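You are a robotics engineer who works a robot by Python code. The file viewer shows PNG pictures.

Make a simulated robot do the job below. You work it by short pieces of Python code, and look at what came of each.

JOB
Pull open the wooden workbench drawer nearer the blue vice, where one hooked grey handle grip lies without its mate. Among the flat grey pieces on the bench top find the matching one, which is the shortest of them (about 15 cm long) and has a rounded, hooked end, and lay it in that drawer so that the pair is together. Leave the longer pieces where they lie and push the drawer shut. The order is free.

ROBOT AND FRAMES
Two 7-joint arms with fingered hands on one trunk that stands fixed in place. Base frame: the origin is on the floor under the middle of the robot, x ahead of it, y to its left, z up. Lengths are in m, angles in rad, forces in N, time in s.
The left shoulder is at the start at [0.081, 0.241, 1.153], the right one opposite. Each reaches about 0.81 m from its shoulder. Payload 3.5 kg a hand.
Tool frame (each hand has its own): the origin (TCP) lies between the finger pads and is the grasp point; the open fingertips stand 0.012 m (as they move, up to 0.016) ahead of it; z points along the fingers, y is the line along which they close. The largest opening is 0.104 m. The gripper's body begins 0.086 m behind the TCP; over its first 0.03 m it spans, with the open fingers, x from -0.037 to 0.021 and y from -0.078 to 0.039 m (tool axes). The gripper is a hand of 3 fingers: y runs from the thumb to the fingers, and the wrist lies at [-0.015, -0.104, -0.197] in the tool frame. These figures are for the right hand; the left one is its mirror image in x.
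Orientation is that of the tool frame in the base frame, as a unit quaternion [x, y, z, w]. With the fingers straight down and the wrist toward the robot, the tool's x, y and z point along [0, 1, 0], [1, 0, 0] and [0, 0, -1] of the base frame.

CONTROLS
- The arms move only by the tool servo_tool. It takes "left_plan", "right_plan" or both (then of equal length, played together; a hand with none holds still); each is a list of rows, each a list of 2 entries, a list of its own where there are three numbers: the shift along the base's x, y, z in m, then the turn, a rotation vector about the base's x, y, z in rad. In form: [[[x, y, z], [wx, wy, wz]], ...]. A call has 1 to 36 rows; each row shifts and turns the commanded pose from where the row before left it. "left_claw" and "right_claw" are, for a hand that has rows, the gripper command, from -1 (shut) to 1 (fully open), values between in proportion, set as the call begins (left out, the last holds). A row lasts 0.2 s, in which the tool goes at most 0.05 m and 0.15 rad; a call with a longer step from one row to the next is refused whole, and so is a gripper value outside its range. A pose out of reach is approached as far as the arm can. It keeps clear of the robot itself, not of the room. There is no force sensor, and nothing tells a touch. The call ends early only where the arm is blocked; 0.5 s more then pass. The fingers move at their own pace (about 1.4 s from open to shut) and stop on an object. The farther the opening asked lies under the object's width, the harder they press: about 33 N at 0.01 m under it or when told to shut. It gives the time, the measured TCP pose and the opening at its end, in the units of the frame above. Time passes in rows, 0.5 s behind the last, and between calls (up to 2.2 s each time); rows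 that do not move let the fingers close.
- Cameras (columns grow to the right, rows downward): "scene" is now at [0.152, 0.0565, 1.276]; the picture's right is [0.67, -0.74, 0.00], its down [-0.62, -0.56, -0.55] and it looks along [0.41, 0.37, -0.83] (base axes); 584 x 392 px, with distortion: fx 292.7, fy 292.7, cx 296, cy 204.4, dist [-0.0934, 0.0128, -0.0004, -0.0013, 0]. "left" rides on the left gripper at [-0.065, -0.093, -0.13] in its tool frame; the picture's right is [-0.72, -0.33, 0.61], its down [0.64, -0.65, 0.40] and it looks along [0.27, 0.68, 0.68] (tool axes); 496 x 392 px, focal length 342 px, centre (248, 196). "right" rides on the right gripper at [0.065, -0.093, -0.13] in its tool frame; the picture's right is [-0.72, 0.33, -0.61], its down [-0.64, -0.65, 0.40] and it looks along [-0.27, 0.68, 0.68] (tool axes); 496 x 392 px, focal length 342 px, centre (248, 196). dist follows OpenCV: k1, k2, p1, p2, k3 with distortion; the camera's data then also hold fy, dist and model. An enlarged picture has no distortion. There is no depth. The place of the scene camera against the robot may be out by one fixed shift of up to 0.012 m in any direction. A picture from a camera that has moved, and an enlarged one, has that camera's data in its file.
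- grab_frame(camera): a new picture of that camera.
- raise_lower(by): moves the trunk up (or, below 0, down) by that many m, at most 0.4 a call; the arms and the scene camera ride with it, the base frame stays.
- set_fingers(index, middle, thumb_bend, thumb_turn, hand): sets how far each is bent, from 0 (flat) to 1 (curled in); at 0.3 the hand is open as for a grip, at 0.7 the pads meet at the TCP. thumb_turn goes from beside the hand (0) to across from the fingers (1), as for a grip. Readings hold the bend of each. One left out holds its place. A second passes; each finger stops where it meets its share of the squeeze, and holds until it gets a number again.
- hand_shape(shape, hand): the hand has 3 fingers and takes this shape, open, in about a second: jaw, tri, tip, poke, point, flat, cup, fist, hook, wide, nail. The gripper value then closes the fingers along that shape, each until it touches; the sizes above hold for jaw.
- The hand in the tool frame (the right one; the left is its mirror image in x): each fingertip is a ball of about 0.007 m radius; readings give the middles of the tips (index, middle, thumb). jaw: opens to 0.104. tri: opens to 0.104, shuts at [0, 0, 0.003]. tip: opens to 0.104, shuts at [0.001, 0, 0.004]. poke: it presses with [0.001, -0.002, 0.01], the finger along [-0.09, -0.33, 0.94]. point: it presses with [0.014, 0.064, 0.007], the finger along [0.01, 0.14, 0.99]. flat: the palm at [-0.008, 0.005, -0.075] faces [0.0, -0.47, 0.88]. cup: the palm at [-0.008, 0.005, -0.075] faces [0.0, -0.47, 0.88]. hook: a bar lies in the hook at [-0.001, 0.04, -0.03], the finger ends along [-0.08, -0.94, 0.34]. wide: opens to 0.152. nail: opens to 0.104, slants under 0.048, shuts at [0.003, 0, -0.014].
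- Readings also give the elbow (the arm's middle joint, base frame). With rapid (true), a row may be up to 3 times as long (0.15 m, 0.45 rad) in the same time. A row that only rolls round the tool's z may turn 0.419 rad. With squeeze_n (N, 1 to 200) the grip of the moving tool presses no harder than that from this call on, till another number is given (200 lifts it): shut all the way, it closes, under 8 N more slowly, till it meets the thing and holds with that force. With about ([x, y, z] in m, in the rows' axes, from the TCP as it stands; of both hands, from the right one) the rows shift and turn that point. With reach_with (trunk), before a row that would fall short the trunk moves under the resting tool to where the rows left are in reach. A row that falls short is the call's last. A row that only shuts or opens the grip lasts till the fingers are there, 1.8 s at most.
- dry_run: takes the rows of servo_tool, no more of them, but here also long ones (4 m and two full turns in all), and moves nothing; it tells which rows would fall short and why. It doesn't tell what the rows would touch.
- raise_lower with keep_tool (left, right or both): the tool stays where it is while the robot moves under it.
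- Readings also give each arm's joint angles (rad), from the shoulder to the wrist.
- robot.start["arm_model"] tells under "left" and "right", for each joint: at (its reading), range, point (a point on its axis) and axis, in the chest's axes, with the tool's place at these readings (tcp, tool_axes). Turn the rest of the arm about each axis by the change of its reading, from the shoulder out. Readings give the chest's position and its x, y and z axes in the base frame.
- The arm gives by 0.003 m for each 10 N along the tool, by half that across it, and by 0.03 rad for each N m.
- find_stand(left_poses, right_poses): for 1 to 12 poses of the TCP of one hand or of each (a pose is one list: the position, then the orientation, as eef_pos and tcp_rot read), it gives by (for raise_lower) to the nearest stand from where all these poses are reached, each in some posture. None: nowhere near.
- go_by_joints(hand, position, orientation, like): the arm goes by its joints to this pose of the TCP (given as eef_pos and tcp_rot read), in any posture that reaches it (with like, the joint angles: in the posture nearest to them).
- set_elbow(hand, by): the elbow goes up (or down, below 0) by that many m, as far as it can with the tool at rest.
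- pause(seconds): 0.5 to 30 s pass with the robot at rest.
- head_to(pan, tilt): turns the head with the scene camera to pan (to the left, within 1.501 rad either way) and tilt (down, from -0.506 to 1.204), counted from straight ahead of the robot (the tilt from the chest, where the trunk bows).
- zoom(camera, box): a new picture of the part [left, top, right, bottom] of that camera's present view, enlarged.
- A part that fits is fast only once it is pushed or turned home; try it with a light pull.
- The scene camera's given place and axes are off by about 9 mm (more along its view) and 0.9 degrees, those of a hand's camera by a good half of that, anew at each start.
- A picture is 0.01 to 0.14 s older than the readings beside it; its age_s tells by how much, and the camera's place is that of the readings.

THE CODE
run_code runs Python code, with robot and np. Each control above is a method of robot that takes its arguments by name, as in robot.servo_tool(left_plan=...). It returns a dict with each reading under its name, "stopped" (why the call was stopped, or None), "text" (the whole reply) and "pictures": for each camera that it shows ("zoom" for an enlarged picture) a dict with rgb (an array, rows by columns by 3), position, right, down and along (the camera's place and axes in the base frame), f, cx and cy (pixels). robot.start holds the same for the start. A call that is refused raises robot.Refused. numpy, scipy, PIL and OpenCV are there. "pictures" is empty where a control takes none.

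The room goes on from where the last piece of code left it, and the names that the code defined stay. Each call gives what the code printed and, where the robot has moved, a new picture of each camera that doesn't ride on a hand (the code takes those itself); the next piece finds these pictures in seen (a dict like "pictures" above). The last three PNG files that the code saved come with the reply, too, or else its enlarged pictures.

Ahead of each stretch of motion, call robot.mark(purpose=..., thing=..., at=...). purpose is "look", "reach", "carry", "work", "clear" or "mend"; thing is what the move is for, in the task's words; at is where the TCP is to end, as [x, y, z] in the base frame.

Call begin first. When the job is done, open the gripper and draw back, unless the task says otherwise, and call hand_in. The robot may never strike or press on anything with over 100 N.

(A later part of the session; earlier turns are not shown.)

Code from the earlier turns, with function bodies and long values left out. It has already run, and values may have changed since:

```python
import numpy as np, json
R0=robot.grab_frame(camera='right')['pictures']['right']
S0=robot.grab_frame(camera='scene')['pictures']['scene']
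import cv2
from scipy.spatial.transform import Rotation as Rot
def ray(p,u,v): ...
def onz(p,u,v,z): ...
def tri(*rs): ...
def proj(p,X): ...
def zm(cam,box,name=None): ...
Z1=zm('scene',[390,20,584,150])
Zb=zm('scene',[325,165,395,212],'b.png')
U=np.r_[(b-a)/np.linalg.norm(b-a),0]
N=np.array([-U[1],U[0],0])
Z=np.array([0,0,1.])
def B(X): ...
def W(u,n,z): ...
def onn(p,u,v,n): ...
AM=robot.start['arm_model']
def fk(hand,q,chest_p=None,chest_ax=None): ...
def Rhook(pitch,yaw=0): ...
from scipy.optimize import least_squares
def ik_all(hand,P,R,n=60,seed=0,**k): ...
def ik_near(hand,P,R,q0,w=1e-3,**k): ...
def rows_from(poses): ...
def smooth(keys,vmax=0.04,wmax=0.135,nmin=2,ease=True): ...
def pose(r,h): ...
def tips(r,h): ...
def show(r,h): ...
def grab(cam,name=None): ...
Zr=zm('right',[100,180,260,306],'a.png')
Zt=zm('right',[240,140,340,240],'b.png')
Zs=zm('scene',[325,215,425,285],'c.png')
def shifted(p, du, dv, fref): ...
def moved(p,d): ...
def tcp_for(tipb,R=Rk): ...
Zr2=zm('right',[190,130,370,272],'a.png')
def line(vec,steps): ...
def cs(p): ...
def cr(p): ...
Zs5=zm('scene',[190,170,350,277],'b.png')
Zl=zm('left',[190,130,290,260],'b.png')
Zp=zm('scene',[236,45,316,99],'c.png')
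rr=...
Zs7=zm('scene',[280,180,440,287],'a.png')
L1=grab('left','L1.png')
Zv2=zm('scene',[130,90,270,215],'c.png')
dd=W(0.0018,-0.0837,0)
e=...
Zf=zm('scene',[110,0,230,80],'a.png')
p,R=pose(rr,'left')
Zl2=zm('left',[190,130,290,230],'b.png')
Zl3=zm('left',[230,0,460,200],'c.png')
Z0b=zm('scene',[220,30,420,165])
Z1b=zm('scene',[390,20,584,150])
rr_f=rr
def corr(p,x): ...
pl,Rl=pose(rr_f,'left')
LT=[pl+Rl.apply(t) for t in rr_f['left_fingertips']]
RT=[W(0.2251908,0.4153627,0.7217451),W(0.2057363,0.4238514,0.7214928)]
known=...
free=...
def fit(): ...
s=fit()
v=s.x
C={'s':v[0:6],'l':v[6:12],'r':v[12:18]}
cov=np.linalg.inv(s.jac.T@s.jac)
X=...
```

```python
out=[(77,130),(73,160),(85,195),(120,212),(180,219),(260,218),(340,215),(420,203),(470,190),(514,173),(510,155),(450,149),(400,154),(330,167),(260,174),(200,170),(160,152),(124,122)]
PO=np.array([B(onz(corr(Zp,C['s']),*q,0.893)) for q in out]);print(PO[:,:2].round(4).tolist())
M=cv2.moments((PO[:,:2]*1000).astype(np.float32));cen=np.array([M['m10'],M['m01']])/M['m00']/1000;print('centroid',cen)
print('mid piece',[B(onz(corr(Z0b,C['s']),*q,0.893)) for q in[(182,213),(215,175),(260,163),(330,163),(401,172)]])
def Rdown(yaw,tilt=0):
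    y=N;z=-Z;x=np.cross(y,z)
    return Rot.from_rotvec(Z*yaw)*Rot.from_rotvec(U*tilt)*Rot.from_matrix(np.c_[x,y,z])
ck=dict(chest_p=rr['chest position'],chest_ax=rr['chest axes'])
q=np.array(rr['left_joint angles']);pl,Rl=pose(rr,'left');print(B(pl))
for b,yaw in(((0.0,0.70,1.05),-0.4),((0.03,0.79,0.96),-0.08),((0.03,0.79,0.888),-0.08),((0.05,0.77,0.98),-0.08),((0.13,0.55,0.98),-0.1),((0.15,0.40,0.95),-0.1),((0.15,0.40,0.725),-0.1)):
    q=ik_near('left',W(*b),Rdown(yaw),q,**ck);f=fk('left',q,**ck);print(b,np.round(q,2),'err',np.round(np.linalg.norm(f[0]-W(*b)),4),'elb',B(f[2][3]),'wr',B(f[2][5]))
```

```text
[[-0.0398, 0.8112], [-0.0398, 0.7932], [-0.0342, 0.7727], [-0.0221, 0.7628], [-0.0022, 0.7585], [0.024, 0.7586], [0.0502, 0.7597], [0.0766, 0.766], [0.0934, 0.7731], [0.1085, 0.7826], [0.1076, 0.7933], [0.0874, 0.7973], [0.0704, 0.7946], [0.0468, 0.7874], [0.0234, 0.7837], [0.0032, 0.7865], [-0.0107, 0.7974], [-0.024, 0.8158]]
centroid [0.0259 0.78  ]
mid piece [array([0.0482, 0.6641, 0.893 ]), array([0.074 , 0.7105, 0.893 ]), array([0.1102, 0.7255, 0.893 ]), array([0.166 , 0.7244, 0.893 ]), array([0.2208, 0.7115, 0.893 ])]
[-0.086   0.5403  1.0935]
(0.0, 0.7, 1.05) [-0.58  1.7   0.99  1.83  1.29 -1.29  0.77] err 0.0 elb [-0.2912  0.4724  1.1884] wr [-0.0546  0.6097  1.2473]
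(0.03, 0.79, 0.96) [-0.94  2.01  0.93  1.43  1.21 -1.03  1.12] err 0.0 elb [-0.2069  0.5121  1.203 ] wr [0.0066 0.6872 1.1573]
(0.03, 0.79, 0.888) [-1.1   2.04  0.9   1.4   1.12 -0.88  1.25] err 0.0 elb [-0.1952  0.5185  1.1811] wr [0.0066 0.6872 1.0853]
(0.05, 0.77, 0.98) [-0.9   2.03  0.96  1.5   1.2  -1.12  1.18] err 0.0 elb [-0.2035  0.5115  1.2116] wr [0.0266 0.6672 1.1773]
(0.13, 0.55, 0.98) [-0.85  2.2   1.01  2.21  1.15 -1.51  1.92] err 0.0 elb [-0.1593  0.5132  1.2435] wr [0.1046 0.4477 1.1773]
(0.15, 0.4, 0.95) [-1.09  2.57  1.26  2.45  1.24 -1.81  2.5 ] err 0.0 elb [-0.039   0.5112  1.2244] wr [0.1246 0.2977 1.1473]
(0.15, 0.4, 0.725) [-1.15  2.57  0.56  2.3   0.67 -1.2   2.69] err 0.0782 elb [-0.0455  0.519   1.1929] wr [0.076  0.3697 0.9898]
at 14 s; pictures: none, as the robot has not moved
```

```python
boxes={'vice':((-0.145,0.40,0.88),(0.0,0.64,1.012)),'bar':((-0.175,0.395,0.91),(0.01,0.425,0.945)),'bench':((-0.21,0.479,0.835),(1.4,1.2,0.883)),'dfront':((-0.097,0.287,0.70),(0.543,0.306,0.822)),'dside':((-0.09,0.3,0.7),(-0.075,0.5,0.81))}
def clear(hand,q):
    _,_,pts=fk(hand,q,**ck);P=np.array([B(x) for x in pts]);S=np.vstack([np.linspace(P[1],P[3],12),np.linspace(P[3],P[5],12)])
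    return {k:round(float(np.linalg.norm(np.maximum(0,np.maximum(np.array(a)-S,S-np.array(b))),axis=1).min()),3) for k,(a,b) in boxes.items()}
for yaw in(-0.1,-0.5,-0.9):
    print('yaw',yaw)
    sol=[q for q in ik_all('left',W(0.17,0.40,0.725),Rdown(yaw),40,**ck) if q[4]*q[5]<0 and q[4]>0 or True]
    for q in sorted(sol,key=lambda q:q[2]):
        if q[5]<0: print(np.round(q,2),'elb',B(fk('left',q,**ck)[2][3]).round(3),clear('left',q))
seq=[(pl,Rl),(W(0.0,0.70,1.05),Rdown(-0.4)),(W(0.03,0.775,0.97),Rdown(0.0)),(W(0.03,0.775,0.888),Rdown(0.0)),(W(0.04,0.76,0.97),Rdown(0)),(W(0.16,0.56,0.97),Rdown(-0.3)),(W(0.17,0.40,0.93),Rdown(-0.5)),(W(0.17,0.40,0.725),Rdown(-0.5))]
d=robot.dry_run(left_plan=rows_from(seq));print({k:v for k,v in d.items() if k!='pictures'})
```

```text
yaw -0.1
[ 1.37  0.47 -2.03  2.03  0.54 -1.71  2.47] elb [-0.022  0.491  1.038] {'vice': 0.01, 'bar': 0.058, 'bench': 0.127, 'dfront': 0.1, 'dside': 0.218}
[ 1.32  0.49 -1.98  2.03  0.51 -1.73  2.43] elb [-0.029  0.489  1.029] {'vice': 0.003, 'bar': 0.051, 'bench': 0.122, 'dfront': 0.1, 'dside': 0.211}
[ 0.78  0.54 -1.37  2.03  0.11 -1.89  1.94] elb [-0.099  0.434  0.932] {'vice': 0.0, 'bar': 0.0, 'bench': 0.067, 'dfront': 0.1, 'dside': 0.121}
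[ 0.64  0.51 -1.2   2.03 -0.02 -1.89  1.79] elb [-0.112  0.408  0.91 ] {'vice': 0.0, 'bar': 0.0, 'bench': 0.076, 'dfront': 0.099, 'dside': 0.101}
[ 0.62  0.5  -1.18  2.03 -0.03 -1.89  1.77] elb [-0.114  0.405  0.907] {'vice': 0.0, 'bar': 0.001, 'bench': 0.078, 'dfront': 0.098, 'dside': 0.099}
[ 0.45  0.42 -0.99  2.03 -0.19 -1.87  1.58] elb [-0.124  0.365  0.883] {'vice': 0.035, 'bar': 0.041, 'bench': 0.114, 'dfront': 0.082, 'dside': 0.077}
[ 0.38  0.37 -0.9   2.03 -0.27 -1.85  1.49] elb [-0.127  0.344  0.873] {'vice': 0.057, 'bar': 0.063, 'bench': 0.135, 'dfront': 0.065, 'dside': 0.069}
[ 0.21  0.21 -0.7   2.03 -0.45 -1.77  1.26] elb [-0.127  0.283  0.855] {'vice': 0.11, 'bar': 0.106, 'bench': 0.186, 'dfront': 0.04, 'dside': 0.055}
[ 0.19  0.19 -0.67  2.03 -0.47 -1.75  1.23] elb [-0.126  0.276  0.854] {'vice': 0.114, 'bar': 0.11, 'bench': 0.186, 'dfront': 0.039, 'dside': 0.056}
[ 0.   -0.13 -0.4   2.03 -0.72 -1.52  0.9 ] elb [-0.097  0.174  0.855] {'vice': 0.157, 'bar': 0.148, 'bench': 0.186, 'dfront': 0.083, 'dside': 0.12}
[-0.03 -0.21 -0.35  2.03 -0.77 -1.46  0.83] elb [-0.087  0.154  0.86 ] {'vice': 0.163, 'bar': 0.154, 'bench': 0.186, 'dfront': 0.088, 'dside': 0.136}
[-0.04 -0.24 -0.33  2.03 -0.78 -1.44  0.81] elb [-0.084  0.147  0.862] {'vice': 0.165, 'bar': 0.156, 'bench': 0.186, 'dfront': 0.089, 'dside': 0.142}
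[-0.08 -0.36 -0.25  2.03 -0.84 -1.34  0.71] elb [-0.065  0.119  0.875] {'vice': 0.172, 'bar': 0.162, 'bench': 0.186, 'dfront': 0.094, 'dside': 0.166}
[-0.09 -0.39 -0.23  2.03 -0.85 -1.32  0.69] elb [-0.06   0.112  0.878] {'vice': 0.173, 'bar': 0.163, 'bench': 0.186, 'dfront': 0.095, 'dside': 0.172}
yaw -0.5
[ 1.4   0.59 -2.11  2.13  0.32 -1.5   2.17] elb [-0.055  0.505  1.05 ] {'vice': 0.003, 'bar': 0.042, 'bench': 0.124, 'dfront': 0.101, 'dside': 0.201}
[ 0.96  0.7  -1.6   2.13  0.14 -1.59  1.79] elb [-0.118  0.473  0.976] {'vice': 0.0, 'bar': 0.007, 'bench': 0.09, 'dfront': 0.101, 'dside': 0.152}
[ 0.93  0.7  -1.57  2.13  0.13 -1.59  1.77] elb [-0.121  0.471  0.972] {'vice': 0.0, 'bar': 0.005, 'bench': 0.088, 'dfront': 0.101, 'dside': 0.149}
[ 0.48  0.6  -1.06  2.13 -0.07 -1.6   1.38] elb [-0.16   0.4    0.907] {'vice': 0.008, 'bar': 0.003, 'bench': 0.083, 'dfront': 0.1, 'dside': 0.101}
[ 0.29  0.48 -0.82  2.13 -0.18 -1.57  1.15] elb [-0.168  0.348  0.88 ] {'vice': 0.055, 'bar': 0.056, 'bench': 0.131, 'dfront': 0.077, 'dside': 0.081}
[ 0.23  0.43 -0.75  2.13 -0.22 -1.56  1.08] elb [-0.168  0.329  0.872] {'vice': 0.072, 'bar': 0.073, 'bench': 0.15, 'dfront': 0.066, 'dside': 0.076}
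[ 0.14  0.33 -0.64  2.13 -0.28 -1.52  0.95] elb [-0.166  0.295  0.861] {'vice': 0.092, 'bar': 0.088, 'bench': 0.168, 'dfront': 0.054, 'dside': 0.068}
[-0.09 -0.16 -0.26  2.13 -0.48 -1.3   0.4 ] elb [-0.112  0.153  0.859] {'vice': 0.132, 'bar': 0.122, 'bench': 0.168, 'dfront': 0.083, 'dside': 0.121}
[-0.12 -0.27 -0.19  2.13 -0.5  -1.24  0.29] elb [-0.093  0.127  0.868] {'vice': 0.135, 'bar': 0.124, 'bench': 0.168, 'dfront': 0.088, 'dside': 0.14}
[-0.13 -0.38 -0.13  2.13 -0.52 -1.19  0.18] elb [-0.074  0.106  0.878] {'vice': 0.136, 'bar': 0.125, 'bench': 0.168, 'dfront': 0.093, 'dside': 0.156}
[-0.14 -0.39 -0.12  2.13 -0.52 -1.18  0.16] elb [-0.071  0.104  0.88 ] {'vice': 0.136, 'bar': 0.125, 'bench': 0.168, 'dfront': 0.093, 'dside': 0.158}
[-0.14 -0.4  -0.11  2.13 -0.53 -1.17  0.15] elb [-0.07   0.102  0.881] {'vice': 0.136, 'bar': 0.125, 'bench': 0.168, 'dfront': 0.093, 'dside': 0.16}
yaw -0.9
[ 1.61  0.62 -2.37  2.16  0.17 -1.15  2.04] elb [-0.056  0.519  1.097] {'vice': 0.008, 'bar': 0.041, 'bench': 0.122, 'dfront': 0.108, 'dside': 0.191}
[ 1.03  0.83 -1.68  2.16  0.14 -1.23  1.5 ] elb [-0.147  0.49   1.005] {'vice': 0.0, 'bar': 0.007, 'bench': 0.1, 'dfront': 0.108, 'dside': 0.158}
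[ 0.7   0.82 -1.29  2.16  0.11 -1.26  1.25] elb [-0.177  0.454  0.961] {'vice': 0.0, 'bar': 0.0, 'bench': 0.082, 'dfront': 0.108, 'dside': 0.134}
[ 0.68  0.81 -1.27  2.16  0.11 -1.27  1.24] elb [-0.178  0.451  0.958] {'vice': 0.0, 'bar': 0.0, 'bench': 0.08, 'dfront': 0.108, 'dside': 0.133}
[ 0.5   0.76 -1.06  2.16  0.08 -1.28  1.08] elb [-0.19   0.423  0.933] {'vice': 0.0, 'bar': 0.0, 'bench': 0.075, 'dfront': 0.108, 'dside': 0.119}
[ 0.44  0.73 -0.99  2.16  0.08 -1.28  1.03] elb [-0.193  0.412  0.925] {'vice': 0.0, 'bar': 0.0, 'bench': 0.079, 'dfront': 0.108, 'dside': 0.114}
[ 0.3   0.65 -0.82  2.16  0.05 -1.29  0.87] elb [-0.198  0.38   0.904] {'vice': 0.026, 'bar': 0.019, 'bench': 0.101, 'dfront': 0.108, 'dside': 0.101}
[ 0.27  0.62 -0.78  2.16  0.04 -1.29  0.84] elb [-0.199  0.372  0.899] {'vice': 0.033, 'bar': 0.027, 'bench': 0.109, 'dfront': 0.103, 'dside': 0.098}
[ 0.27  0.62 -0.77  2.16  0.04 -1.3   0.83] elb [-0.199  0.37   0.898] {'vice': 0.035, 'bar': 0.029, 'bench': 0.11, 'dfront': 0.102, 'dside': 0.097}
[ 0.25  0.6  -0.75  2.16  0.04 -1.3   0.81] elb [-0.199  0.365  0.896] {'vice': 0.038, 'bar': 0.034, 'bench': 0.115, 'dfront': 0.099, 'dside': 0.096}
[ 0.22  0.57 -0.7   2.16  0.03 -1.3   0.76] elb [-0.199  0.355  0.891] {'vice': 0.047, 'bar': 0.044, 'bench': 0.124, 'dfront': 0.092, 'dside': 0.092}
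[ 0.13  0.47 -0.57  2.16  0.01 -1.3   0.61] elb [-0.196  0.32   0.875] {'vice': 0.061, 'bar': 0.055, 'bench': 0.138, 'dfront': 0.074, 'dside': 0.083}
[ 0.01  0.26 -0.39  2.16 -0.04 -1.3   0.36] elb [-0.179  0.259  0.858] {'vice': 0.076, 'bar': 0.068, 'bench': 0.138, 'dfront': 0.055, 'dside': 0.07}
[-0.07  0.01 -0.22  2.16 -0.09 -1.28  0.06] elb [-0.145  0.193  0.853] {'vice': 0.089, 'bar': 0.079, 'bench': 0.138, 'dfront': 0.067, 'dside': 0.086}
[-0.1  -0.33 -0.01  2.16 -0.14 -1.24 -0.32] elb [-0.081  0.123  0.871] {'vice': 0.095, 'bar': 0.084, 'bench': 0.138, 'dfront': 0.084, 'dside': 0.131}
[-0.1  -0.38  0.02  2.16 -0.14 -1.23 -0.37] elb [-0.071  0.115  0.875] {'vice': 0.095, 'bar': 0.084, 'bench': 0.138, 'dfront': 0.086, 'dside': 0.138}
[-0.1  -0.4   0.03  2.16 -0.14 -1.23 -0.39] elb [-0.067  0.112  0.877] {'vice': 0.095, 'bar': 0.084, 'bench': 0.138, 'dfront': 0.087, 'dside': 0.14}
{'stopped': None, 'text': 'left hand would fall short: row 7 (row 7: joint 1, 2 at its end (1 is at the shoulder); short by 0.144 m and 0.0 rad; another posture of the arm reaches the last pose; with reach_with the robot looks for a place from which the rows are in reach)\nleft fingertips at the last pose, as now bent (base frame): [[0.462, 0.166, 0.721], [0.458, 0.182, 0.72], [0.348, 0.14, 0.722]]', 'left hand would fall short': 'row 7 (row 7: joint 1, 2 at its end (1 is at the shoulder); short by 0.144 m and 0.0 rad; another posture of the arm reaches the last pose; with reach_with the robot looks for a place from which the rows are in reach)', 'left fingertips at the last pose, as now bent (base frame)': [[0.462, 0.166, 0.721], [0.458, 0.182, 0.72], [0.348, 0.14, 0.722]]}
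at 14 s; pictures: scene
```

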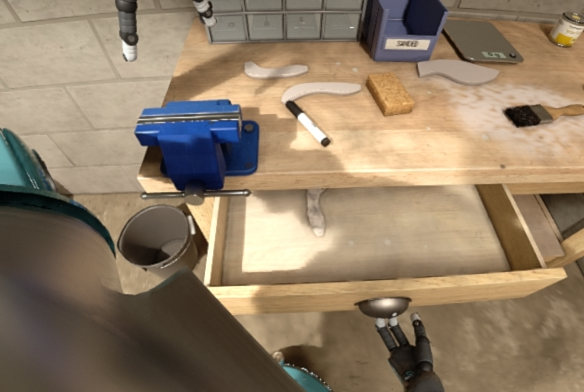

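```python
qL=np.array(rr['left_joint angles'])
Pg=W(0.028,0.772,0.99)
sol=[q for q in ik_all('left',Pg,Rdown(0.0),50,**ck) if q[5]<0 and q[2]<0.5]
for q in sorted(sol,key=lambda q:q[2]): print(np.round(q,2),'elb',B(fk('left',q,**ck)[2][3]).round(3),clear('left',q))
qn=ik_near('left',Pg,Rdown(0),[1.6,1.1,-1.7,1.45,1.0,-1.3,1.0],**ck);print(qn)
for s_ in np.linspace(0,1,11):
    q=qL+(qn-qL)*s_;p,r,pts=fk('left',q,**ck);print(round(s_,1),'tcp',B(p).round(3),'z',B(r[:,2]).round(2),'elb',B(pts[3]).round(3),clear('left',q)['vice'])
```

```text
[ 2.49  1.05 -2.53  1.52  1.3  -1.04  1.27] elb [-0.205  0.502  1.246] {'vice': 0.178, 'bar': 0.251, 'bench': 0.304, 'dfront': 0.337, 'dside': 0.351}
[ 1.58  1.19 -1.23  1.52  0.93 -1.44  1.07] elb [-0.216  0.513  1.139] {'vice': 0.137, 'bar': 0.199, 'bench': 0.256, 'dfront': 0.33, 'dside': 0.343}
[ 1.3   1.12 -0.84  1.52  0.8  -1.54  0.98] elb [-0.206  0.513  1.106] {'vice': 0.11, 'bar': 0.174, 'bench': 0.223, 'dfront': 0.319, 'dside': 0.318}
[ 1.25  1.1  -0.76  1.52  0.77 -1.56  0.96] elb [-0.203  0.513  1.099] {'vice': 0.102, 'bar': 0.168, 'bench': 0.216, 'dfront': 0.316, 'dside': 0.31}
[ 1.07  0.95 -0.39  1.52  0.57 -1.68  0.8 ] elb [-0.178  0.508  1.058] {'vice': 0.056, 'bar': 0.134, 'bench': 0.175, 'dfront': 0.294, 'dside': 0.263}
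[ 1.02  0.88 -0.27  1.52  0.48 -1.73  0.73] elb [-0.164  0.506  1.043] {'vice': 0.036, 'bar': 0.121, 'bench': 0.16, 'dfront': 0.283, 'dside': 0.244}
[-0.47  2.56 -0.1   1.52  1.84 -0.51  1.27] elb [-0.116  0.469  1.336] {'vice': 0.178, 'bar': 0.267, 'bench': 0.304, 'dfront': 0.337, 'dside': 0.351}
[-0.47  2.56 -0.09  1.52  1.84 -0.52  1.27] elb [-0.116  0.469  1.336] {'vice': 0.178, 'bar': 0.267, 'bench': 0.304, 'dfront': 0.337, 'dside': 0.351}
[-0.47  2.53 -0.06  1.52  1.79 -0.55  1.29] elb [-0.124  0.471  1.332] {'vice': 0.178, 'bar': 0.267, 'bench': 0.304, 'dfront': 0.337, 'dside': 0.351}
[-0.47  2.51 -0.04  1.52  1.77 -0.57  1.29] elb [-0.127  0.472  1.33 ] {'vice': 0.178, 'bar': 0.267, 'bench': 0.304, 'dfront': 0.337, 'dside': 0.351}
[ 0.98  0.67 -0.01  1.52  0.22 -1.8   0.52] elb [-0.119  0.495  1.011] {'vice': 0.0, 'bar': 0.091, 'bench': 0.128, 'dfront': 0.256, 'dside': 0.203}
[ 0.98  0.64  0.03  1.52  0.17 -1.81  0.48] elb [-0.11   0.493  1.007] {'vice': 0.0, 'bar': 0.087, 'bench': 0.124, 'dfront': 0.252, 'dside': 0.198}
[-0.47  2.44  0.05  1.52  1.67 -0.65  1.31] elb [-0.145  0.478  1.32 ] {'vice': 0.178, 'bar': 0.266, 'bench': 0.304, 'dfront': 0.337, 'dside': 0.351}
[ 0.99  0.56  0.11  1.52  0.08 -1.82  0.4 ] elb [-0.092  0.488  1.   ] {'vice': 0.0, 'bar': 0.08, 'bench': 0.117, 'dfront': 0.246, 'dside': 0.19}
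[-0.49  2.32  0.2   1.52  1.54 -0.78  1.32] elb [-0.169  0.487  1.3  ] {'vice': 0.178, 'bar': 0.264, 'bench': 0.304, 'dfront': 0.337, 'dside': 0.351}
[ 1.03  0.38  0.3   1.52 -0.17 -1.81  0.19] elb [-0.045  0.475  0.993] {'vice': 0.0, 'bar': 0.068, 'bench': 0.11, 'dfront': 0.235, 'dside': 0.185}
[ 1.04  0.37  0.32  1.52 -0.19 -1.81  0.18] elb [-0.042  0.474  0.993] {'vice': 0.0, 'bar': 0.068, 'bench': 0.11, 'dfront': 0.235, 'dside': 0.186}
[-0.56  2.18  0.4   1.52  1.4  -0.93  1.3 ] elb [-0.191  0.496  1.272] {'vice': 0.178, 'bar': 0.258, 'bench': 0.304, 'dfront': 0.337, 'dside': 0.351}
[ 1.8045  1.205  -1.5391  1.5196  1.0129 -1.3607  1.1198]
0.0 tcp [-0.087  0.542  1.092] z [ 0. -0. -1.] elb [-0.34   0.417  1.075] 0.152
0.1 tcp [-0.058  0.56   1.081] z [ 0.07 -0.09 -0.99] elb [-0.324  0.432  1.068] 0.141
0.2 tcp [-0.029  0.578  1.069] z [ 0.13 -0.15 -0.98] elb [-0.306  0.447  1.065] 0.13
0.3 tcp [0.001 0.595 1.056] z [ 0.16 -0.21 -0.97] elb [-0.289  0.461  1.066] 0.121
0.4 tcp [0.028 0.612 1.042] z [ 0.17 -0.24 -0.96] elb [-0.272  0.474  1.072] 0.115
0.5 tcp [0.05  0.629 1.029] z [ 0.16 -0.25 -0.95] elb [-0.257  0.486  1.081] 0.113
0.6 tcp [0.066 0.65  1.015] z [ 0.15 -0.24 -0.96] elb [-0.244  0.496  1.093] 0.115
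0.7 tcp [0.073 0.674 1.002] z [ 0.13 -0.21 -0.97] elb [-0.233  0.504  1.108] 0.121
0.8 tcp [0.07  0.702 0.993] z [ 0.09 -0.16 -0.98] elb [-0.225  0.509  1.125] 0.129
0.9 tcp [0.055 0.736 0.988] z [ 0.05 -0.08 -1.  ] elb [-0.22   0.512  1.143] 0.139
1.0 tcp [0.028 0.772 0.99 ] z [ 0. -0. -1.] elb [-0.219  0.512  1.162] 0.149
at 14 s; pictures: none, as the robot has not moved
```

```python
def sim(q,keys,ckk,hand='left',every=3):
    global ck
    old=ck;ck=ckk
    p,R=keys[0];rows=smooth(keys);mn={}
    for i,(dp,w) in enumerate(rows):
        p=p+np.array(dp);R=Rot.from_rotvec(w)*R
        q=ik_near(hand,p,R,q,**ck);c=clear(hand,q);f=fk(hand,q,**ck)
        if i%every==0 or i==len(rows)-1: print('  ',B(p).round(2),np.round(q,2),'err',round(np.linalg.norm(f[0]-p),3),'elb',B(f[2][3]).round(2),min(c.items(),key=lambda kv:kv[1]))
    ck=old;return q
for name,ckk in(('now',ck),('+0.12',dict(chest_p=[0.03,0,1.276],chest_ax=Rot.from_rotvec([0,0.08,0]).as_matrix().T))):
  for uu,yaw in((0.17,-0.1),(0.22,-0.5)):
    print(name,uu,yaw)
    keys=[(W(0.028,0.772,0.888),Rdown(0)),(W(0.04,0.76,0.96),Rdown(0)),(W(uu-0.02,0.56,0.96),Rdown(yaw/2)),(W(uu,0.40,0.91),Rdown(yaw)),(W(uu,0.40,0.725),Rdown(yaw))]
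    qq=ik_near('left',*keys[0],qn,**ckk)
    sim(qq,keys,ckk)
for yaw in(-0.1,-0.5):
  print(robot.find_stand(left_poses=[list(W(0.17,0.40,0.725))+list(Rdown(yaw).as_quat())])['text'])
```

```text
now 0.17 -0.1
   [0.03 0.77 0.91] [ 1.66  1.2  -1.6   1.52  0.94 -1.2   1.24] err 0.0 elb [-0.22  0.51  1.14] ('vice', 0.102)
   [0.06 0.73 0.96] [ 1.75  1.18 -1.56  1.69  0.95 -1.4   1.32] err 0.0 elb [-0.21  0.52  1.15] ('vice', 0.143)
   [0.13 0.61 0.96] [ 1.75  1.04 -1.56  2.01  0.94 -1.66  1.67] err 0.0 elb [-0.17  0.53  1.15] ('vice', 0.142)
   [0.16 0.49 0.95] [ 1.72  0.8  -1.56  2.25  0.99 -1.91  2.05] err 0.0 elb [-0.1   0.53  1.15] ('vice', 0.136)
   [0.17 0.4  0.9 ] [ 1.66  0.56 -1.7   2.36  0.97 -2.    2.39] err 0.0 elb [-0.03  0.52  1.13] ('vice', 0.109)
   [0.17 0.4  0.8 ] [ 1.48  0.53 -1.91  2.21  0.68 -1.85  2.43] err 0.0 elb [-0.03  0.51  1.07] ('vice', 0.044)
   [0.17 0.4  0.72] [ 1.35  0.48 -2.01  2.03  0.53 -1.72  2.46] err 0.0 elb [-0.02  0.49  1.03] ('vice', 0.007)
now 0.22 -0.5
   [0.03 0.77 0.91] [ 1.66  1.2  -1.6   1.52  0.94 -1.2   1.24] err 0.0 elb [-0.22  0.51  1.14] ('vice', 0.101)
   [0.07 0.73 0.96] [ 1.75  1.18 -1.56  1.67  0.96 -1.36  1.26] err 0.0 elb [-0.21  0.52  1.15] ('vice', 0.143)
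   [0.15 0.63 0.96] [ 1.75  1.02 -1.57  1.9   0.93 -1.53  1.49] err 0.0 elb [-0.16  0.53  1.15] ('vice', 0.142)
   [0.21 0.53 0.96] [ 1.75  0.8  -1.57  2.05  0.94 -1.67  1.69] err 0.0 elb [-0.1   0.53  1.15] ('vice', 0.141)
   [0.22 0.41 0.92] [ 1.67  0.59 -1.63  2.28  0.86 -1.8   1.94] err 0.0 elb [-0.04  0.52  1.13] ('vice', 0.116)
   [0.22 0.4  0.84] [ 1.52  0.57 -1.78  2.22  0.63 -1.68  1.97] err 0.0 elb [-0.04  0.51  1.09] ('vice', 0.065)
   [0.22 0.4  0.72] [ 1.32  0.51 -1.94  1.97  0.37 -1.49  2.04] err 0.0 elb [-0.03  0.49  1.03] ('vice', 0.002)
+0.12 0.17 -0.1
   [0.03 0.77 0.91] [ 1.34  0.99 -1.66  1.18  0.86 -0.91  1.32] err 0.0 elb [-0.18  0.5   1.21] ('vice', 0.103)
   [0.06 0.73 0.96] [ 1.43  1.03 -1.64  1.44  0.82 -1.12  1.42] err 0.0 elb [-0.19  0.5   1.23] ('vice', 0.153)
   [0.13 0.61 0.96] [ 1.42  0.93 -1.65  1.79  0.72 -1.42  1.75] err 0.0 elb [-0.16  0.5   1.23] ('vice', 0.168)
   [0.16 0.49 0.95] [ 1.37  0.74 -1.68  2.02  0.67 -1.7   2.04] err 0.0 elb [-0.11  0.5   1.2 ] ('vice', 0.164)
   [0.17 0.4  0.9 ] [ 1.24  0.56 -1.76  2.08  0.57 -1.82  2.24] err 0.0 elb [-0.06  0.47  1.16] ('vice', 0.126)
   [0.17 0.4  0.8 ] [ 1.08  0.48 -1.87  1.79  0.39 -1.61  2.29] err 0.0 elb [-0.06  0.45  1.12] ('vice', 0.063)
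   [0.17 0.4  0.72] [ 0.96  0.38 -1.92  1.51  0.31 -1.43  2.32] err 0.0 elb [-0.05  0.42  1.08] ('vice', 0.03)
+0.12 0.22 -0.5
   [0.03 0.77 0.91] [ 1.34  0.99 -1.66  1.18  0.86 -0.91  1.32] err 0.0 elb [-0.18  0.5   1.21] ('vice', 0.102)
   [0.07 0.73 0.96] [ 1.43  1.03 -1.64  1.42  0.84 -1.08  1.37] err 0.0 elb [-0.19  0.5   1.23] ('vice', 0.152)
   [0.15 0.63 0.96] [ 1.43  0.9  -1.65  1.67  0.74 -1.28  1.57] err 0.0 elb [-0.15  0.5   1.23] ('vice', 0.169)
   [0.21 0.53 0.96] [ 1.42  0.72 -1.67  1.82  0.68 -1.44  1.72] err 0.0 elb [-0.1   0.5   1.22] ('vice', 0.176)
   [0.22 0.41 0.92] [ 1.32  0.56 -1.75  2.03  0.53 -1.57  1.89] err 0.0 elb [-0.06  0.48  1.18] ('vice', 0.146)
   [0.22 0.4  0.84] [ 1.19  0.51 -1.85  1.86  0.37 -1.42  1.93] err 0.0 elb [-0.06  0.46  1.14] ('vice', 0.093)
   [0.22 0.4  0.72] [ 0.99  0.37 -1.92  1.45  0.21 -1.17  2.01] err 0.0 elb [-0.04  0.42  1.09] ('vice', 0.034)
by: 0.0
by: 0.0
at 14 s; pictures: scene
```

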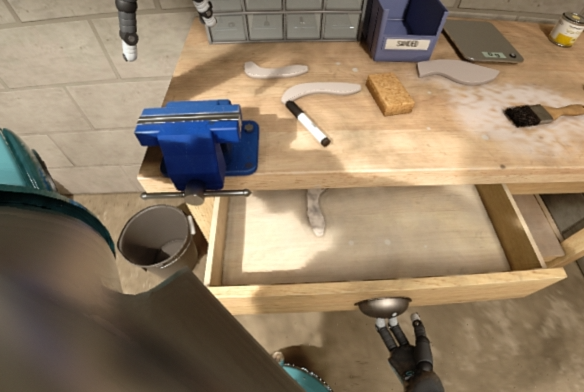

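```python
boxes={'vice':((-0.145,0.44,0.88),(-0.005,0.515,1.012)),'vfront':((-0.125,0.405,0.88),(-0.03,0.62,0.995)),'bar':((-0.175,0.395,0.91),(0.01,0.425,0.945)),'bench':((-0.21,0.479,0.835),(1.4,1.2,0.883)),'dfront':((-0.097,0.287,0.70),(0.543,0.306,0.822)),'dside':((-0.09,0.3,0.7),(-0.075,0.5,0.81))}
def ik_q3(hand,P,R,q0,q3,**k):
    rg=np.array(AM[hand]['range']);q0=np.clip(np.array(q0,float),rg[:,0]+1e-4,rg[:,1]-1e-4)
    def f(q):
        p,r,_=fk(hand,q,**k);return np.r_[p-P,0.3*Rot.from_matrix(r@R.as_matrix().T).as_rotvec(),0.02*(q[2]-q3)]
    return least_squares(f,q0,bounds=(rg[:,0],rg[:,1])).x
for uu,yaw in((0.17,-0.1),(0.22,-0.1),(0.22,-0.5),(0.28,-0.5),(0.22,0.3)):
    for q3 in(-2.2,-2.5):
        q=ik_q3('left',W(uu,0.40,0.725),Rdown(yaw),[1.4,0.5,-2.1,2.0,0.5,-1.6,2.3],q3,**ck);f=fk('left',q,**ck)
        print(uu,yaw,np.round(q,2),'err',round(np.linalg.norm(f[0]-W(uu,0.4,0.725)),3),B(f[2][3]).round(2),min(clear('left',q).items(),key=lambda kv:kv[1]))
for name,ckk in(('+0.17',dict(chest_p=[0.01,0,1.326],chest_ax=Rot.from_rotvec([0,0.03,0]).as_matrix().T)),('+0.17 same bow',dict(chest_p=[0.0616,0,1.326],chest_ax=ck['chest_ax']))):
  for uu,yaw in((0.17,-0.1),(0.2,-0.3)):
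    print(name,uu,yaw)
    keys=[(W(0.04,0.70,1.05),Rdown(0)),(W(uu-0.02,0.56,0.98),Rdown(yaw/2)),(W(uu,0.40,0.91),Rdown(yaw)),(W(uu,0.40,0.725),Rdown(yaw))]
    qq=ik_near('left',*keys[0],qn,**ckk)
    sim(qq,keys,ckk)
  pr,Rr=pose(rr,'right');q=ik_near('right',pr,Rr,rr['right_joint angles'],**ckk);print('right',np.round(q,2),np.linalg.norm(fk('right',q,**ckk)[0]-pr))
```

```text
0.17 -0.1 [ 1.51  0.39 -2.2   2.03  0.64 -1.61  2.61] err 0.0 [0.01 0.49 1.07] ('vice', 0.049)
0.17 -0.1 [ 1.75  0.16 -2.5   2.03  0.82 -1.38  2.87] err 0.0 [0.07 0.47 1.13] ('dfront', 0.1)
0.22 -0.1 [ 1.56  0.25 -2.2   1.86  0.76 -1.53  2.58] err 0.0 [0.05 0.47 1.08] ('vice', 0.085)
0.22 -0.1 [ 1.79  0.03 -2.5   1.86  0.96 -1.27  2.81] err 0.0 [0.1  0.44 1.14] ('dfront', 0.1)
0.22 -0.5 [ 1.54  0.4  -2.2   1.97  0.48 -1.4   2.26] err 0.0 [0.01 0.49 1.08] ('vice', 0.054)
0.22 -0.5 [ 1.77  0.18 -2.5   1.97  0.6  -1.22  2.56] err 0.0 [0.07 0.47 1.14] ('dfront', 0.101)
0.28 -0.5 [ 1.58  0.23 -2.2   1.76  0.62 -1.29  2.23] err 0.0 [0.05 0.47 1.09] ('vice', 0.093)
0.28 -0.5 [ 1.8   0.02 -2.5   1.76  0.77 -1.09  2.49] err 0.0 [0.1  0.44 1.15] ('dfront', 0.101)
0.22 0.3 [ 1.59  0.14 -2.2   1.69  1.07 -1.57  2.84] err 0.0 [0.08 0.45 1.09] ('dfront', 0.1)
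0.22 0.3 [ 1.8  -0.08 -2.5   1.69  1.31 -1.27  2.96] err 0.0 [0.12 0.42 1.15] ('dfront', 0.1)
+0.17 0.17 -0.1
   [0.05 0.69 1.04] [ 1.48  1.07 -1.68  1.6   0.84 -1.24  1.49] err 0.0 elb [-0.22  0.48  1.3 ] ('vice', 0.242)
   [0.13 0.6  1.  ] [ 1.4   0.88 -1.72  1.73  0.73 -1.38  1.77] err 0.0 elb [-0.16  0.49  1.28] ('vice', 0.21)
   [0.17 0.49 0.96] [ 1.29  0.67 -1.76  1.84  0.63 -1.55  2.04] err 0.0 elb [-0.11  0.48  1.24] ('vice', 0.185)
   [0.17 0.4  0.91] [ 1.15  0.51 -1.83  1.89  0.51 -1.67  2.24] err 0.0 elb [-0.07  0.45  1.2 ] ('vice', 0.158)
   [0.17 0.4  0.8 ] [ 0.98  0.39 -1.91  1.54  0.37 -1.44  2.28] err 0.0 elb [-0.06  0.42  1.15] ('vice', 0.107)
   [0.17 0.4  0.72] [ 0.85  0.26 -1.94  1.19  0.31 -1.24  2.3 ] err 0.0 elb [-0.04  0.38  1.11] ('vfront', 0.092)
+0.17 0.2 -0.3
   [0.05 0.69 1.04] [ 1.48  1.07 -1.68  1.61  0.85 -1.23  1.48] err 0.0 elb [-0.22  0.48  1.3 ] ('vice', 0.243)
   [0.13 0.61 1.01] [ 1.41  0.88 -1.71  1.69  0.75 -1.33  1.69] err 0.0 elb [-0.16  0.49  1.28] ('vice', 0.217)
   [0.2  0.53 0.97] [ 1.33  0.66 -1.74  1.7   0.66 -1.4   1.84] err 0.0 elb [-0.1   0.48  1.25] ('vice', 0.198)
   [0.2  0.41 0.92] [ 1.21  0.5  -1.82  1.87  0.51 -1.56  2.06] err 0.0 elb [-0.06  0.46  1.21] ('vice', 0.172)
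   [0.2  0.4  0.84] [ 1.07  0.42 -1.9   1.64  0.37 -1.4   2.11] err 0.0 elb [-0.05  0.43  1.17] ('vice', 0.126)
   [0.2  0.4  0.72] [ 0.86  0.23 -1.95  1.14  0.26 -1.11  2.16] err 0.0 elb [-0.03  0.37  1.12] ('vfront', 0.097)
right [ 0.66  0.24 -2.16  0.99 -1.69 -0.79 -0.36] 2.1091533692717093e-05
+0.17 same bow 0.17 -0.1
   [0.05 0.69 1.04] [ 1.59  1.22 -1.65  1.84  0.79 -1.3   1.56] err 0.0 elb [-0.22  0.51  1.3 ] ('vice', 0.242)
   [0.13 0.6  1.  ] [ 1.5   1.   -1.69  1.96  0.68 -1.47  1.85] err 0.0 elb [-0.16  0.52  1.27] ('vice', 0.209)
   [0.17 0.49 0.96] [ 1.37  0.74 -1.74  2.05  0.57 -1.67  2.12] err 0.0 elb [-0.09  0.51  1.23] ('vice', 0.182)
   [0.17 0.4  0.91] [ 1.22  0.54 -1.83  2.06  0.44 -1.8   2.32] err 0.0 elb [-0.05  0.48  1.18] ('vice', 0.144)
   [0.17 0.4  0.8 ] [ 1.06  0.44 -1.92  1.71  0.29 -1.56  2.36] err 0.0 elb [-0.04  0.45  1.14] ('vice', 0.09)
   [0.17 0.4  0.72] [ 0.94  0.33 -1.96  1.39  0.23 -1.37  2.39] err 0.0 elb [-0.03  0.42  1.1 ] ('vice', 0.073)
+0.17 same bow 0.2 -0.3
   [0.05 0.69 1.04] [ 1.59  1.23 -1.65  1.84  0.8  -1.3   1.55] err 0.0 elb [-0.23  0.51  1.3 ] ('vice', 0.243)
   [0.13 0.61 1.01] [ 1.52  1.   -1.68  1.93  0.69 -1.42  1.77] err 0.0 elb [-0.16  0.52  1.28] ('vice', 0.216)
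   [0.2  0.53 0.97] [ 1.43  0.75 -1.72  1.93  0.59 -1.52  1.93] err 0.0 elb [-0.09  0.52  1.24] ('vice', 0.195)
   [0.2  0.41 0.92] [ 1.29  0.54 -1.82  2.05  0.44 -1.7   2.14] err 0.0 elb [-0.04  0.49  1.2 ] ('vice', 0.161)
   [0.2  0.4  0.84] [ 1.15  0.46 -1.91  1.81  0.29 -1.53  2.18] err 0.0 elb [-0.04  0.47  1.16] ('vice', 0.112)
   [0.2  0.4  0.72] [ 0.97  0.31 -1.97  1.34  0.18 -1.25  2.25] err 0.0 elb [-0.02  0.42  1.11] ('vice', 0.076)
right [ 0.72  0.32 -2.09  1.14 -1.68 -0.79 -0.55] 1.552890485280648e-05
at 14 s; pictures: none, as the robot has not moved
```

```python
Pg=W(0.027,0.765,0.985);Rg=Rdown(0.03)
qn=ik_q3('left',Pg,Rg,[2.1,1.15,-2.0,1.5,1.1,-1.2,1.2],-2.05,**ck);print(qn)
for s_ in np.linspace(0,1,11):
    q=qL+(qn-qL)*s_;p,r,pts=fk('left',q,**ck);T=np.array([B(p+r@np.array(t)) for t in rr['left_fingertips']])
    print(round(s_,1),'tcp',B(p).round(3),'thumb',T[2].round(3),'idx',T[0].round(3),'elb',B(pts[3]).round(3),clear('left',q)['vice'])
keys=[(Pg,Rg),(W(0.027,0.772,0.888),Rg),(W(0.04,0.76,0.96),Rdown(0)),(W(0.2,0.56,0.96),Rdown(-0.1)),(W(0.225,0.41,0.91),Rdown(-0.2)),(W(0.225,0.41,0.725),Rdown(-0.2))]
sim(qn,keys,ck)
```

```text
[ 2.1742  1.1819 -2.05    1.5573  1.1205 -1.2501  1.2534]
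0.0 tcp [-0.087  0.542  1.092] thumb [-0.129  0.499  1.09 ] idx [-0.042  0.578  1.089] elb [-0.34   0.417  1.075] 0.173
0.1 tcp [-0.049  0.556  1.078] thumb [-0.09   0.512  1.077] idx [-0.005  0.594  1.075] elb [-0.32   0.434  1.066] 0.156
0.2 tcp [-0.01   0.568  1.064] thumb [-0.049  0.523  1.065] idx [0.033 0.607 1.06 ] elb [-0.3    0.452  1.064] 0.139
0.3 tcp [0.028 0.579 1.051] thumb [-0.01   0.532  1.055] idx [0.07  0.618 1.044] elb [-0.279  0.469  1.067] 0.125
0.4 tcp [0.062 0.589 1.036] thumb [0.026 0.541 1.043] idx [0.102 0.63  1.027] elb [-0.259  0.483  1.076] 0.117
0.5 tcp [0.088 0.602 1.021] thumb [0.056 0.553 1.03 ] idx [0.125 0.645 1.01 ] elb [-0.242  0.496  1.09 ] 0.115
0.6 tcp [0.105 0.62  1.006] thumb [0.077 0.568 1.016] idx [0.138 0.666 0.994] elb [-0.228  0.505  1.108] 0.121
0.7 tcp [0.109 0.646 0.993] thumb [0.087 0.591 1.002] idx [0.137 0.695 0.98 ] elb [-0.219  0.512  1.129] 0.132
0.8 tcp [0.098 0.68  0.983] thumb [0.083 0.622 0.99 ] idx [0.12  0.733 0.971] elb [-0.214  0.514  1.152] 0.147
0.9 tcp [0.071 0.72  0.98 ] thumb [0.064 0.661 0.983] idx [0.085 0.776 0.972] elb [-0.214  0.513  1.175] 0.162
1.0 tcp [0.027 0.765 0.985] thumb [0.029 0.706 0.983] idx [0.032 0.823 0.982] elb [-0.22   0.509  1.198] 0.177
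   [0.03 0.77 0.95] [ 2.1   1.18 -2.08  1.55  1.08 -1.17  1.31] err 0.0 elb [-0.22  0.51  1.19] ('vfront', 0.159)
   [0.03 0.77 0.93] [ 2.05  1.16 -2.09  1.54  1.06 -1.11  1.34] err 0.0 elb [-0.21  0.51  1.18] ('vfront', 0.139)
   [0.08 0.72 0.96] [ 2.12  1.11 -2.06  1.71  1.07 -1.27  1.43] err 0.0 elb [-0.2   0.52  1.2 ] ('vice', 0.172)
   [0.16 0.61 0.96] [ 2.1   0.89 -2.02  1.91  1.08 -1.44  1.77] err 0.0 elb [-0.13  0.52  1.21] ('vice', 0.173)
   [0.22 0.5  0.95] [ 2.06  0.63 -1.96  2.05  1.13 -1.58  2.07] err 0.0 elb [-0.05  0.52  1.22] ('vice', 0.188)
   [0.23 0.41 0.9 ] [ 1.95  0.42 -1.97  2.17  1.08 -1.66  2.35] err 0.0 elb [0.01 0.5  1.2 ] ('vice', 0.172)
   [0.23 0.41 0.8 ] [ 1.73  0.35 -2.13  2.04  0.84 -1.56  2.45] err 0.0 elb [0.03 0.49 1.14] ('vice', 0.115)
   [0.23 0.41 0.72] [ 1.58  0.29 -2.21  1.86  0.7  -1.47  2.49] err 0.0 elb [0.04 0.48 1.09] ('vice', 0.082)
at 14 s; pictures: none, as the robot has not moved
```

```python
robot.mark(purpose='reach',thing='shortest grey piece with the hooked end',at=[float(v) for v in Pg])
rr=robot.go_by_joints(hand='left',position=[float(v) for v in Pg],orientation=[float(v) for v in Rg.as_quat()],like=[float(v) for v in qn])
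show(rr,'left');print(rr['text'])
L2=grab('left','L1.png')
cL=corr(L2,C['l']);px=np.array([proj(cL,W(*b)) for b in PO]);print(px.round(0).tolist())
```

```text
left stopped None tcp(b) [0.0274 0.7644 0.9842] gap 0.1038 bend [0.3, 0.3, 0.3, 0.97] q [2.08, 1.197, -1.92, 1.548, 1.096, -1.283, 1.22]
 tips tool [[-0.0066, 0.0577, 0.0031], [0.0114, 0.0588, 0.0038], [0.0, -0.0595, 0.0021]]
 tips b [[0.03270088091022366, 0.8222245697627578, 0.9808405187844365], [0.01468016276487536, 0.8229066062710017, 0.9801415597532074], [0.028802084045894457, 0.7049092929569754, 0.9823653830385088]]
clock: 20.3
left_eef_pos: [0.5688, 0.5114, 0.9842]
left_tcp_rot: [0.38, 0.925, -0.002, -0.001]
left_finger_gap: 0.1038
left_shape: jaw
left_bend: [0.3, 0.3, 0.3, 0.97]
left_fingertips: [[-0.0066, 0.0577, 0.0031], [0.0114, 0.0588, 0.0038], [0.0, -0.0595, 0.0021]]
left_joint angles: [2.08, 1.197, -1.92, 1.548, 1.096, -1.283, 1.22]
left_elbow: [0.2091, 0.5116, 1.1871]
right_eef_pos: [0.3495, 0.0245, 0.8012]
right_tcp_rot: [-0.553, 0.15, -0.218, 0.79]
right_finger_gap: 0.0398
right_shape: hook
right_bend: [0.6, 0.53, 0.75, 0.14]
right_fingertips: [[0.0085, 0.0334, -0.0174], [-0.0101, 0.0367, -0.0096], [0.0483, 0.0499, -0.0426]]
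right_joint angles: [0.71, 0.71, -1.721, 2.005, -1.054, -0.494, -1.477]
right_elbow: [0.2047, -0.4152, 0.934]
trunk travel left (down, up): [-0.25, 0.504]
chest position: [0.0625, 0.0012, 1.1561]
chest axes: [[0.9852, -0.0001, -0.1715], [0.0, 1.0, -0.0004], [0.1715, 0.0004, 0.9852]]
head pan, tilt: [0.735, 0.983]
[[248.0, 299.0], [255.0, 320.0], [270.0, 341.0], [288.0, 346.0], [312.0, 337.0], [343.0, 317.0], [375.0, 293.0], [405.0, 262.0], [420.0, 237.0], [431.0, 212.0], [419.0, 201.0], [389.0, 216.0], [371.0, 234.0], [349.0, 262.0], [325.0, 285.0], [301.0, 297.0], [281.0, 295.0], [260.0, 284.0]]
at 20 s; pictures: scene, L1.png
```

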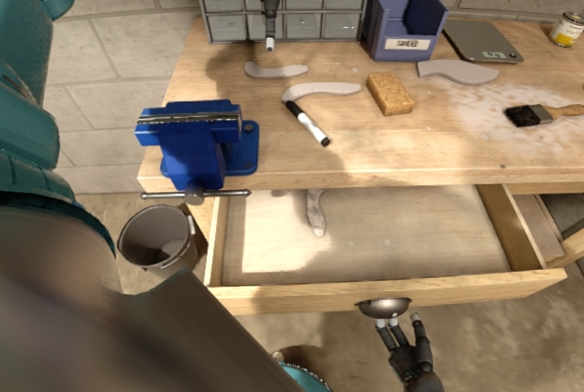

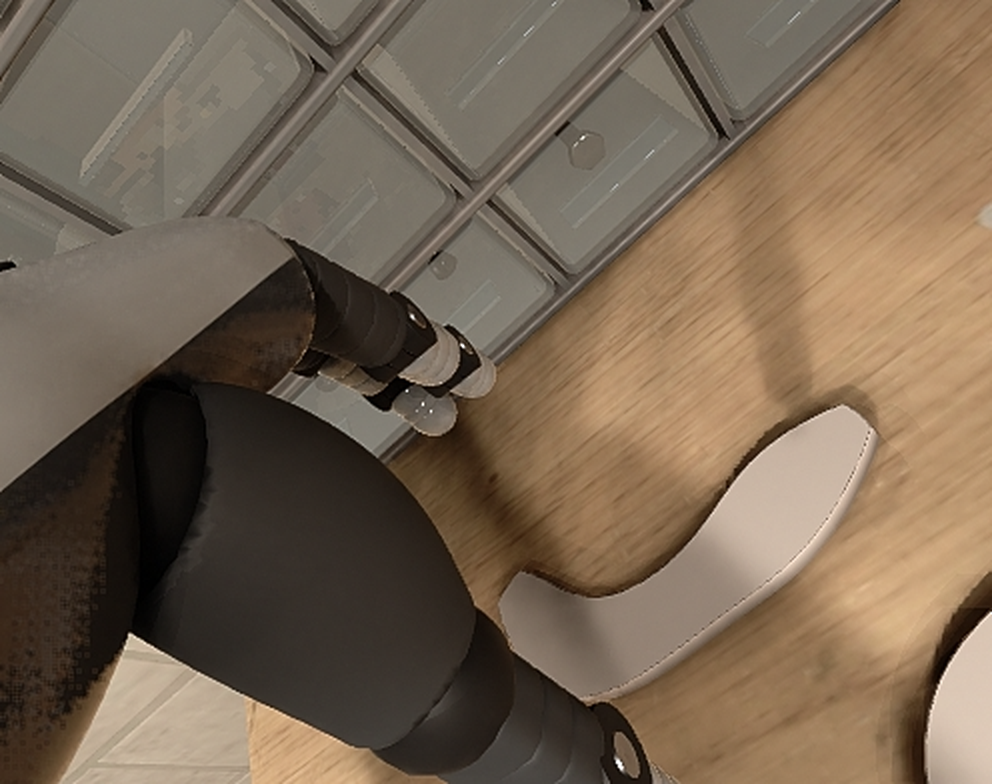

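```python
Zl4=zm('left',[235,180,455,354],'a.png')
Zf2=zm('scene',[236,20,316,84],'b.png')
p,R=pose(rr,'left');TH=p+R.apply(rr['left_fingertips'][2]);print(proj(corr(Zf2,C['s']),TH))
```

```text
[257.9544 180.2644]
at 20 s; pictures: a.png, b.png
```

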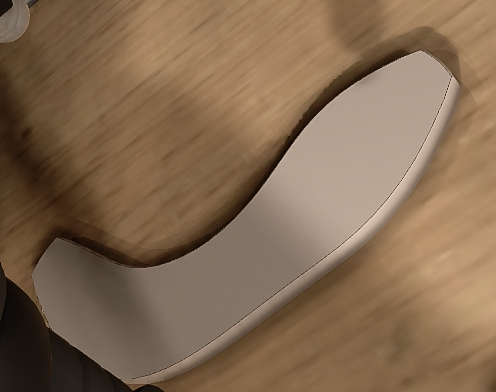

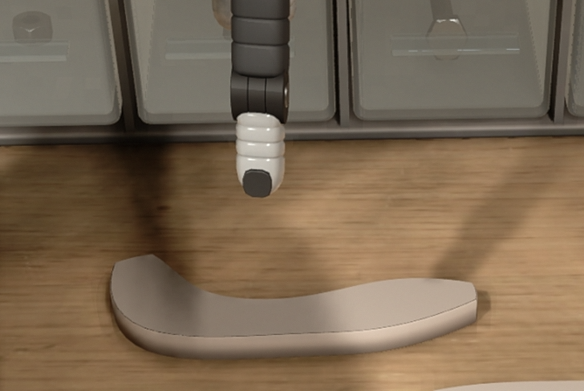

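```python
known.append(('s',Zf2,(260,174),TH,3))
free[9][0].append(('l',Zl4,(32,273)));free[10][0].append(('l',Zl4,(56,238)));free[11][0].append(('l',Zl4,(422,51)));free[12][0].append(('l',Zl4,(452,75)))
s=fit();v=s.x;C={'s':v[0:6],'l':v[6:12],'r':v[12:18]}
print(C,v[18],'rms',np.sqrt(np.mean(s.fun**2)),np.abs(s.fun).max())
cov=np.linalg.inv(s.jac.T@s.jac);print('sd zb',np.sqrt(cov[18,18]))
Xs=v[19:].reshape(-1,3)
for X in Xs[9:13]: print(B(X))
ztop=Xs[9:13,2].mean()
c4=corr(Zl4,C['l'])
ol=[(56,238),(100,259),(140,267),(180,258),(220,232),(260,190),(300,133),(350,88),(422,51),(452,75),(430,130),(400,182),(360,228),(300,275),(240,320),(180,362),(135,379),(85,365),(48,325),(32,273)]
PO=np.array([B(onz(c4,*q,ztop)) for q in ol]);print(PO[:,:2].round(4).tolist())
M=cv2.moments((PO[:,:2]*1000).astype(np.float32));cen=np.array([M['m10'],M['m01']])/M['m00']/1000;print('centroid',cen,ztop)
c=corr(Zf2,C['s']);a=B(onz(c,476,299,ztop));print('tip edge',a,B(onn(c,476,320,a[1])));a=B(onz(c,270,335,ztop));print(a,B(onn(c,270,358,a[1])))
```

```text
{'s': array([-0.0013, -0.0044,  0.0053, -0.0057, -0.0021, -0.0101]), 'l': array([-0.0058, -0.003 ,  0.0071,  0.002 ,  0.0054,  0.0083]), 'r': array([-0.0034,  0.0014, -0.0018, -0.0055,  0.0005, -0.0017])} 0.8850073646996443 rms 0.6089219086695722 2.1520530708512347
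sd zb 0.002036441968350361
[-0.0395  0.8108  0.8916]
[-0.0242  0.8152  0.8932]
[0.1077 0.7916 0.8931]
[0.1089 0.7809 0.8926]
[[-0.0246, 0.8155], [-0.0122, 0.7989], [-0.0003, 0.7883], [0.0133, 0.783], [0.0287, 0.7825], [0.0463, 0.786], [0.0662, 0.7934], [0.0859, 0.7957], [0.1078, 0.7918], [0.109, 0.7809], [0.0949, 0.7717], [0.08, 0.7646], [0.0639, 0.7603], [0.0426, 0.7587], [0.0207, 0.7575], [-0.002, 0.7569], [-0.0178, 0.76], [-0.0323, 0.7722], [-0.04, 0.7906], [-0.0388, 0.8101]]
centroid [0.0269 0.7788] 0.8926229431575813
tip edge [0.1083 0.7813 0.8926] [0.1087 0.7813 0.8835]
[0.0257 0.7581 0.8926] [0.0251 0.7581 0.8827]
at 20 s; pictures: none, as the robot has not moved
```

```python
p,R=pose(rr,'left')
Pd=W(0.026,0.7702,0.906)
rowsL=smooth([(p,R),(W(0.0263,0.7695,0.945),Rg),(Pd,Rg)],vmax=0.018);print(len(rowsL))
rowsR=line(W(-0.001,0.005,-0.001),[1]*len(rowsL))
robot.mark(purpose='reach',thing='shortest grey piece with the hooked end',at=[float(v) for v in W(0.026,0.7702,0.896)])
rr=robot.servo_tool(left_plan=rowsL,right_plan=rowsR,left_claw=-0.2)
show(rr,'left');show(rr,'right');print(rr['chest position'],rr['left_elbow'])
L3=grab('left','L1.png')
Zf3=zm('scene',[236,35,316,89],'b.png')
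Zl5=zm('left',[200,150,400,308],'a.png')
```

```text
6
left stopped None tcp(b) [0.0264 0.7694 0.9055] gap 0.0419 bend [0.54, 0.54, 0.54, 1.0] q [1.948, 1.178, -2.005, 1.525, 1.007, -1.108, 1.356]
 tips tool [[-0.0063, 0.0277, 0.0041], [0.011, 0.0286, 0.0026], [0.0001, -0.0278, 0.0033]]
 tips b [[0.03178775386949486, 0.7973213153186846, 0.9015257629562812], [0.014466915500240785, 0.7976294304324125, 0.9030236358690706], [0.027266961251096792, 0.7416337080156702, 0.9020760601184649]]
right stopped None tcp(b) [0.2244 0.2711 0.7988] gap 0.0395 bend [0.61, 0.53, 0.75, 0.14] q [0.723, 0.703, -1.728, 2.007, -1.021, -0.503, -1.499]
 tips tool [[0.0079, 0.0318, -0.0164], [-0.0101, 0.0367, -0.0096], [0.0483, 0.0499, -0.0426]]
 tips b [[0.2333676243674751, 0.2686712470062208, 0.7633576880386066], [0.2139005067868818, 0.271773223736085, 0.760978807320551], [0.2772879834041422, 0.26128695224507764, 0.7376150336888545]]
[0.0616, 0.0006, 1.1541] [0.2208, 0.5097, 1.1683]
at 22 s; pictures: scene, L1.png, b.png, a.png
```

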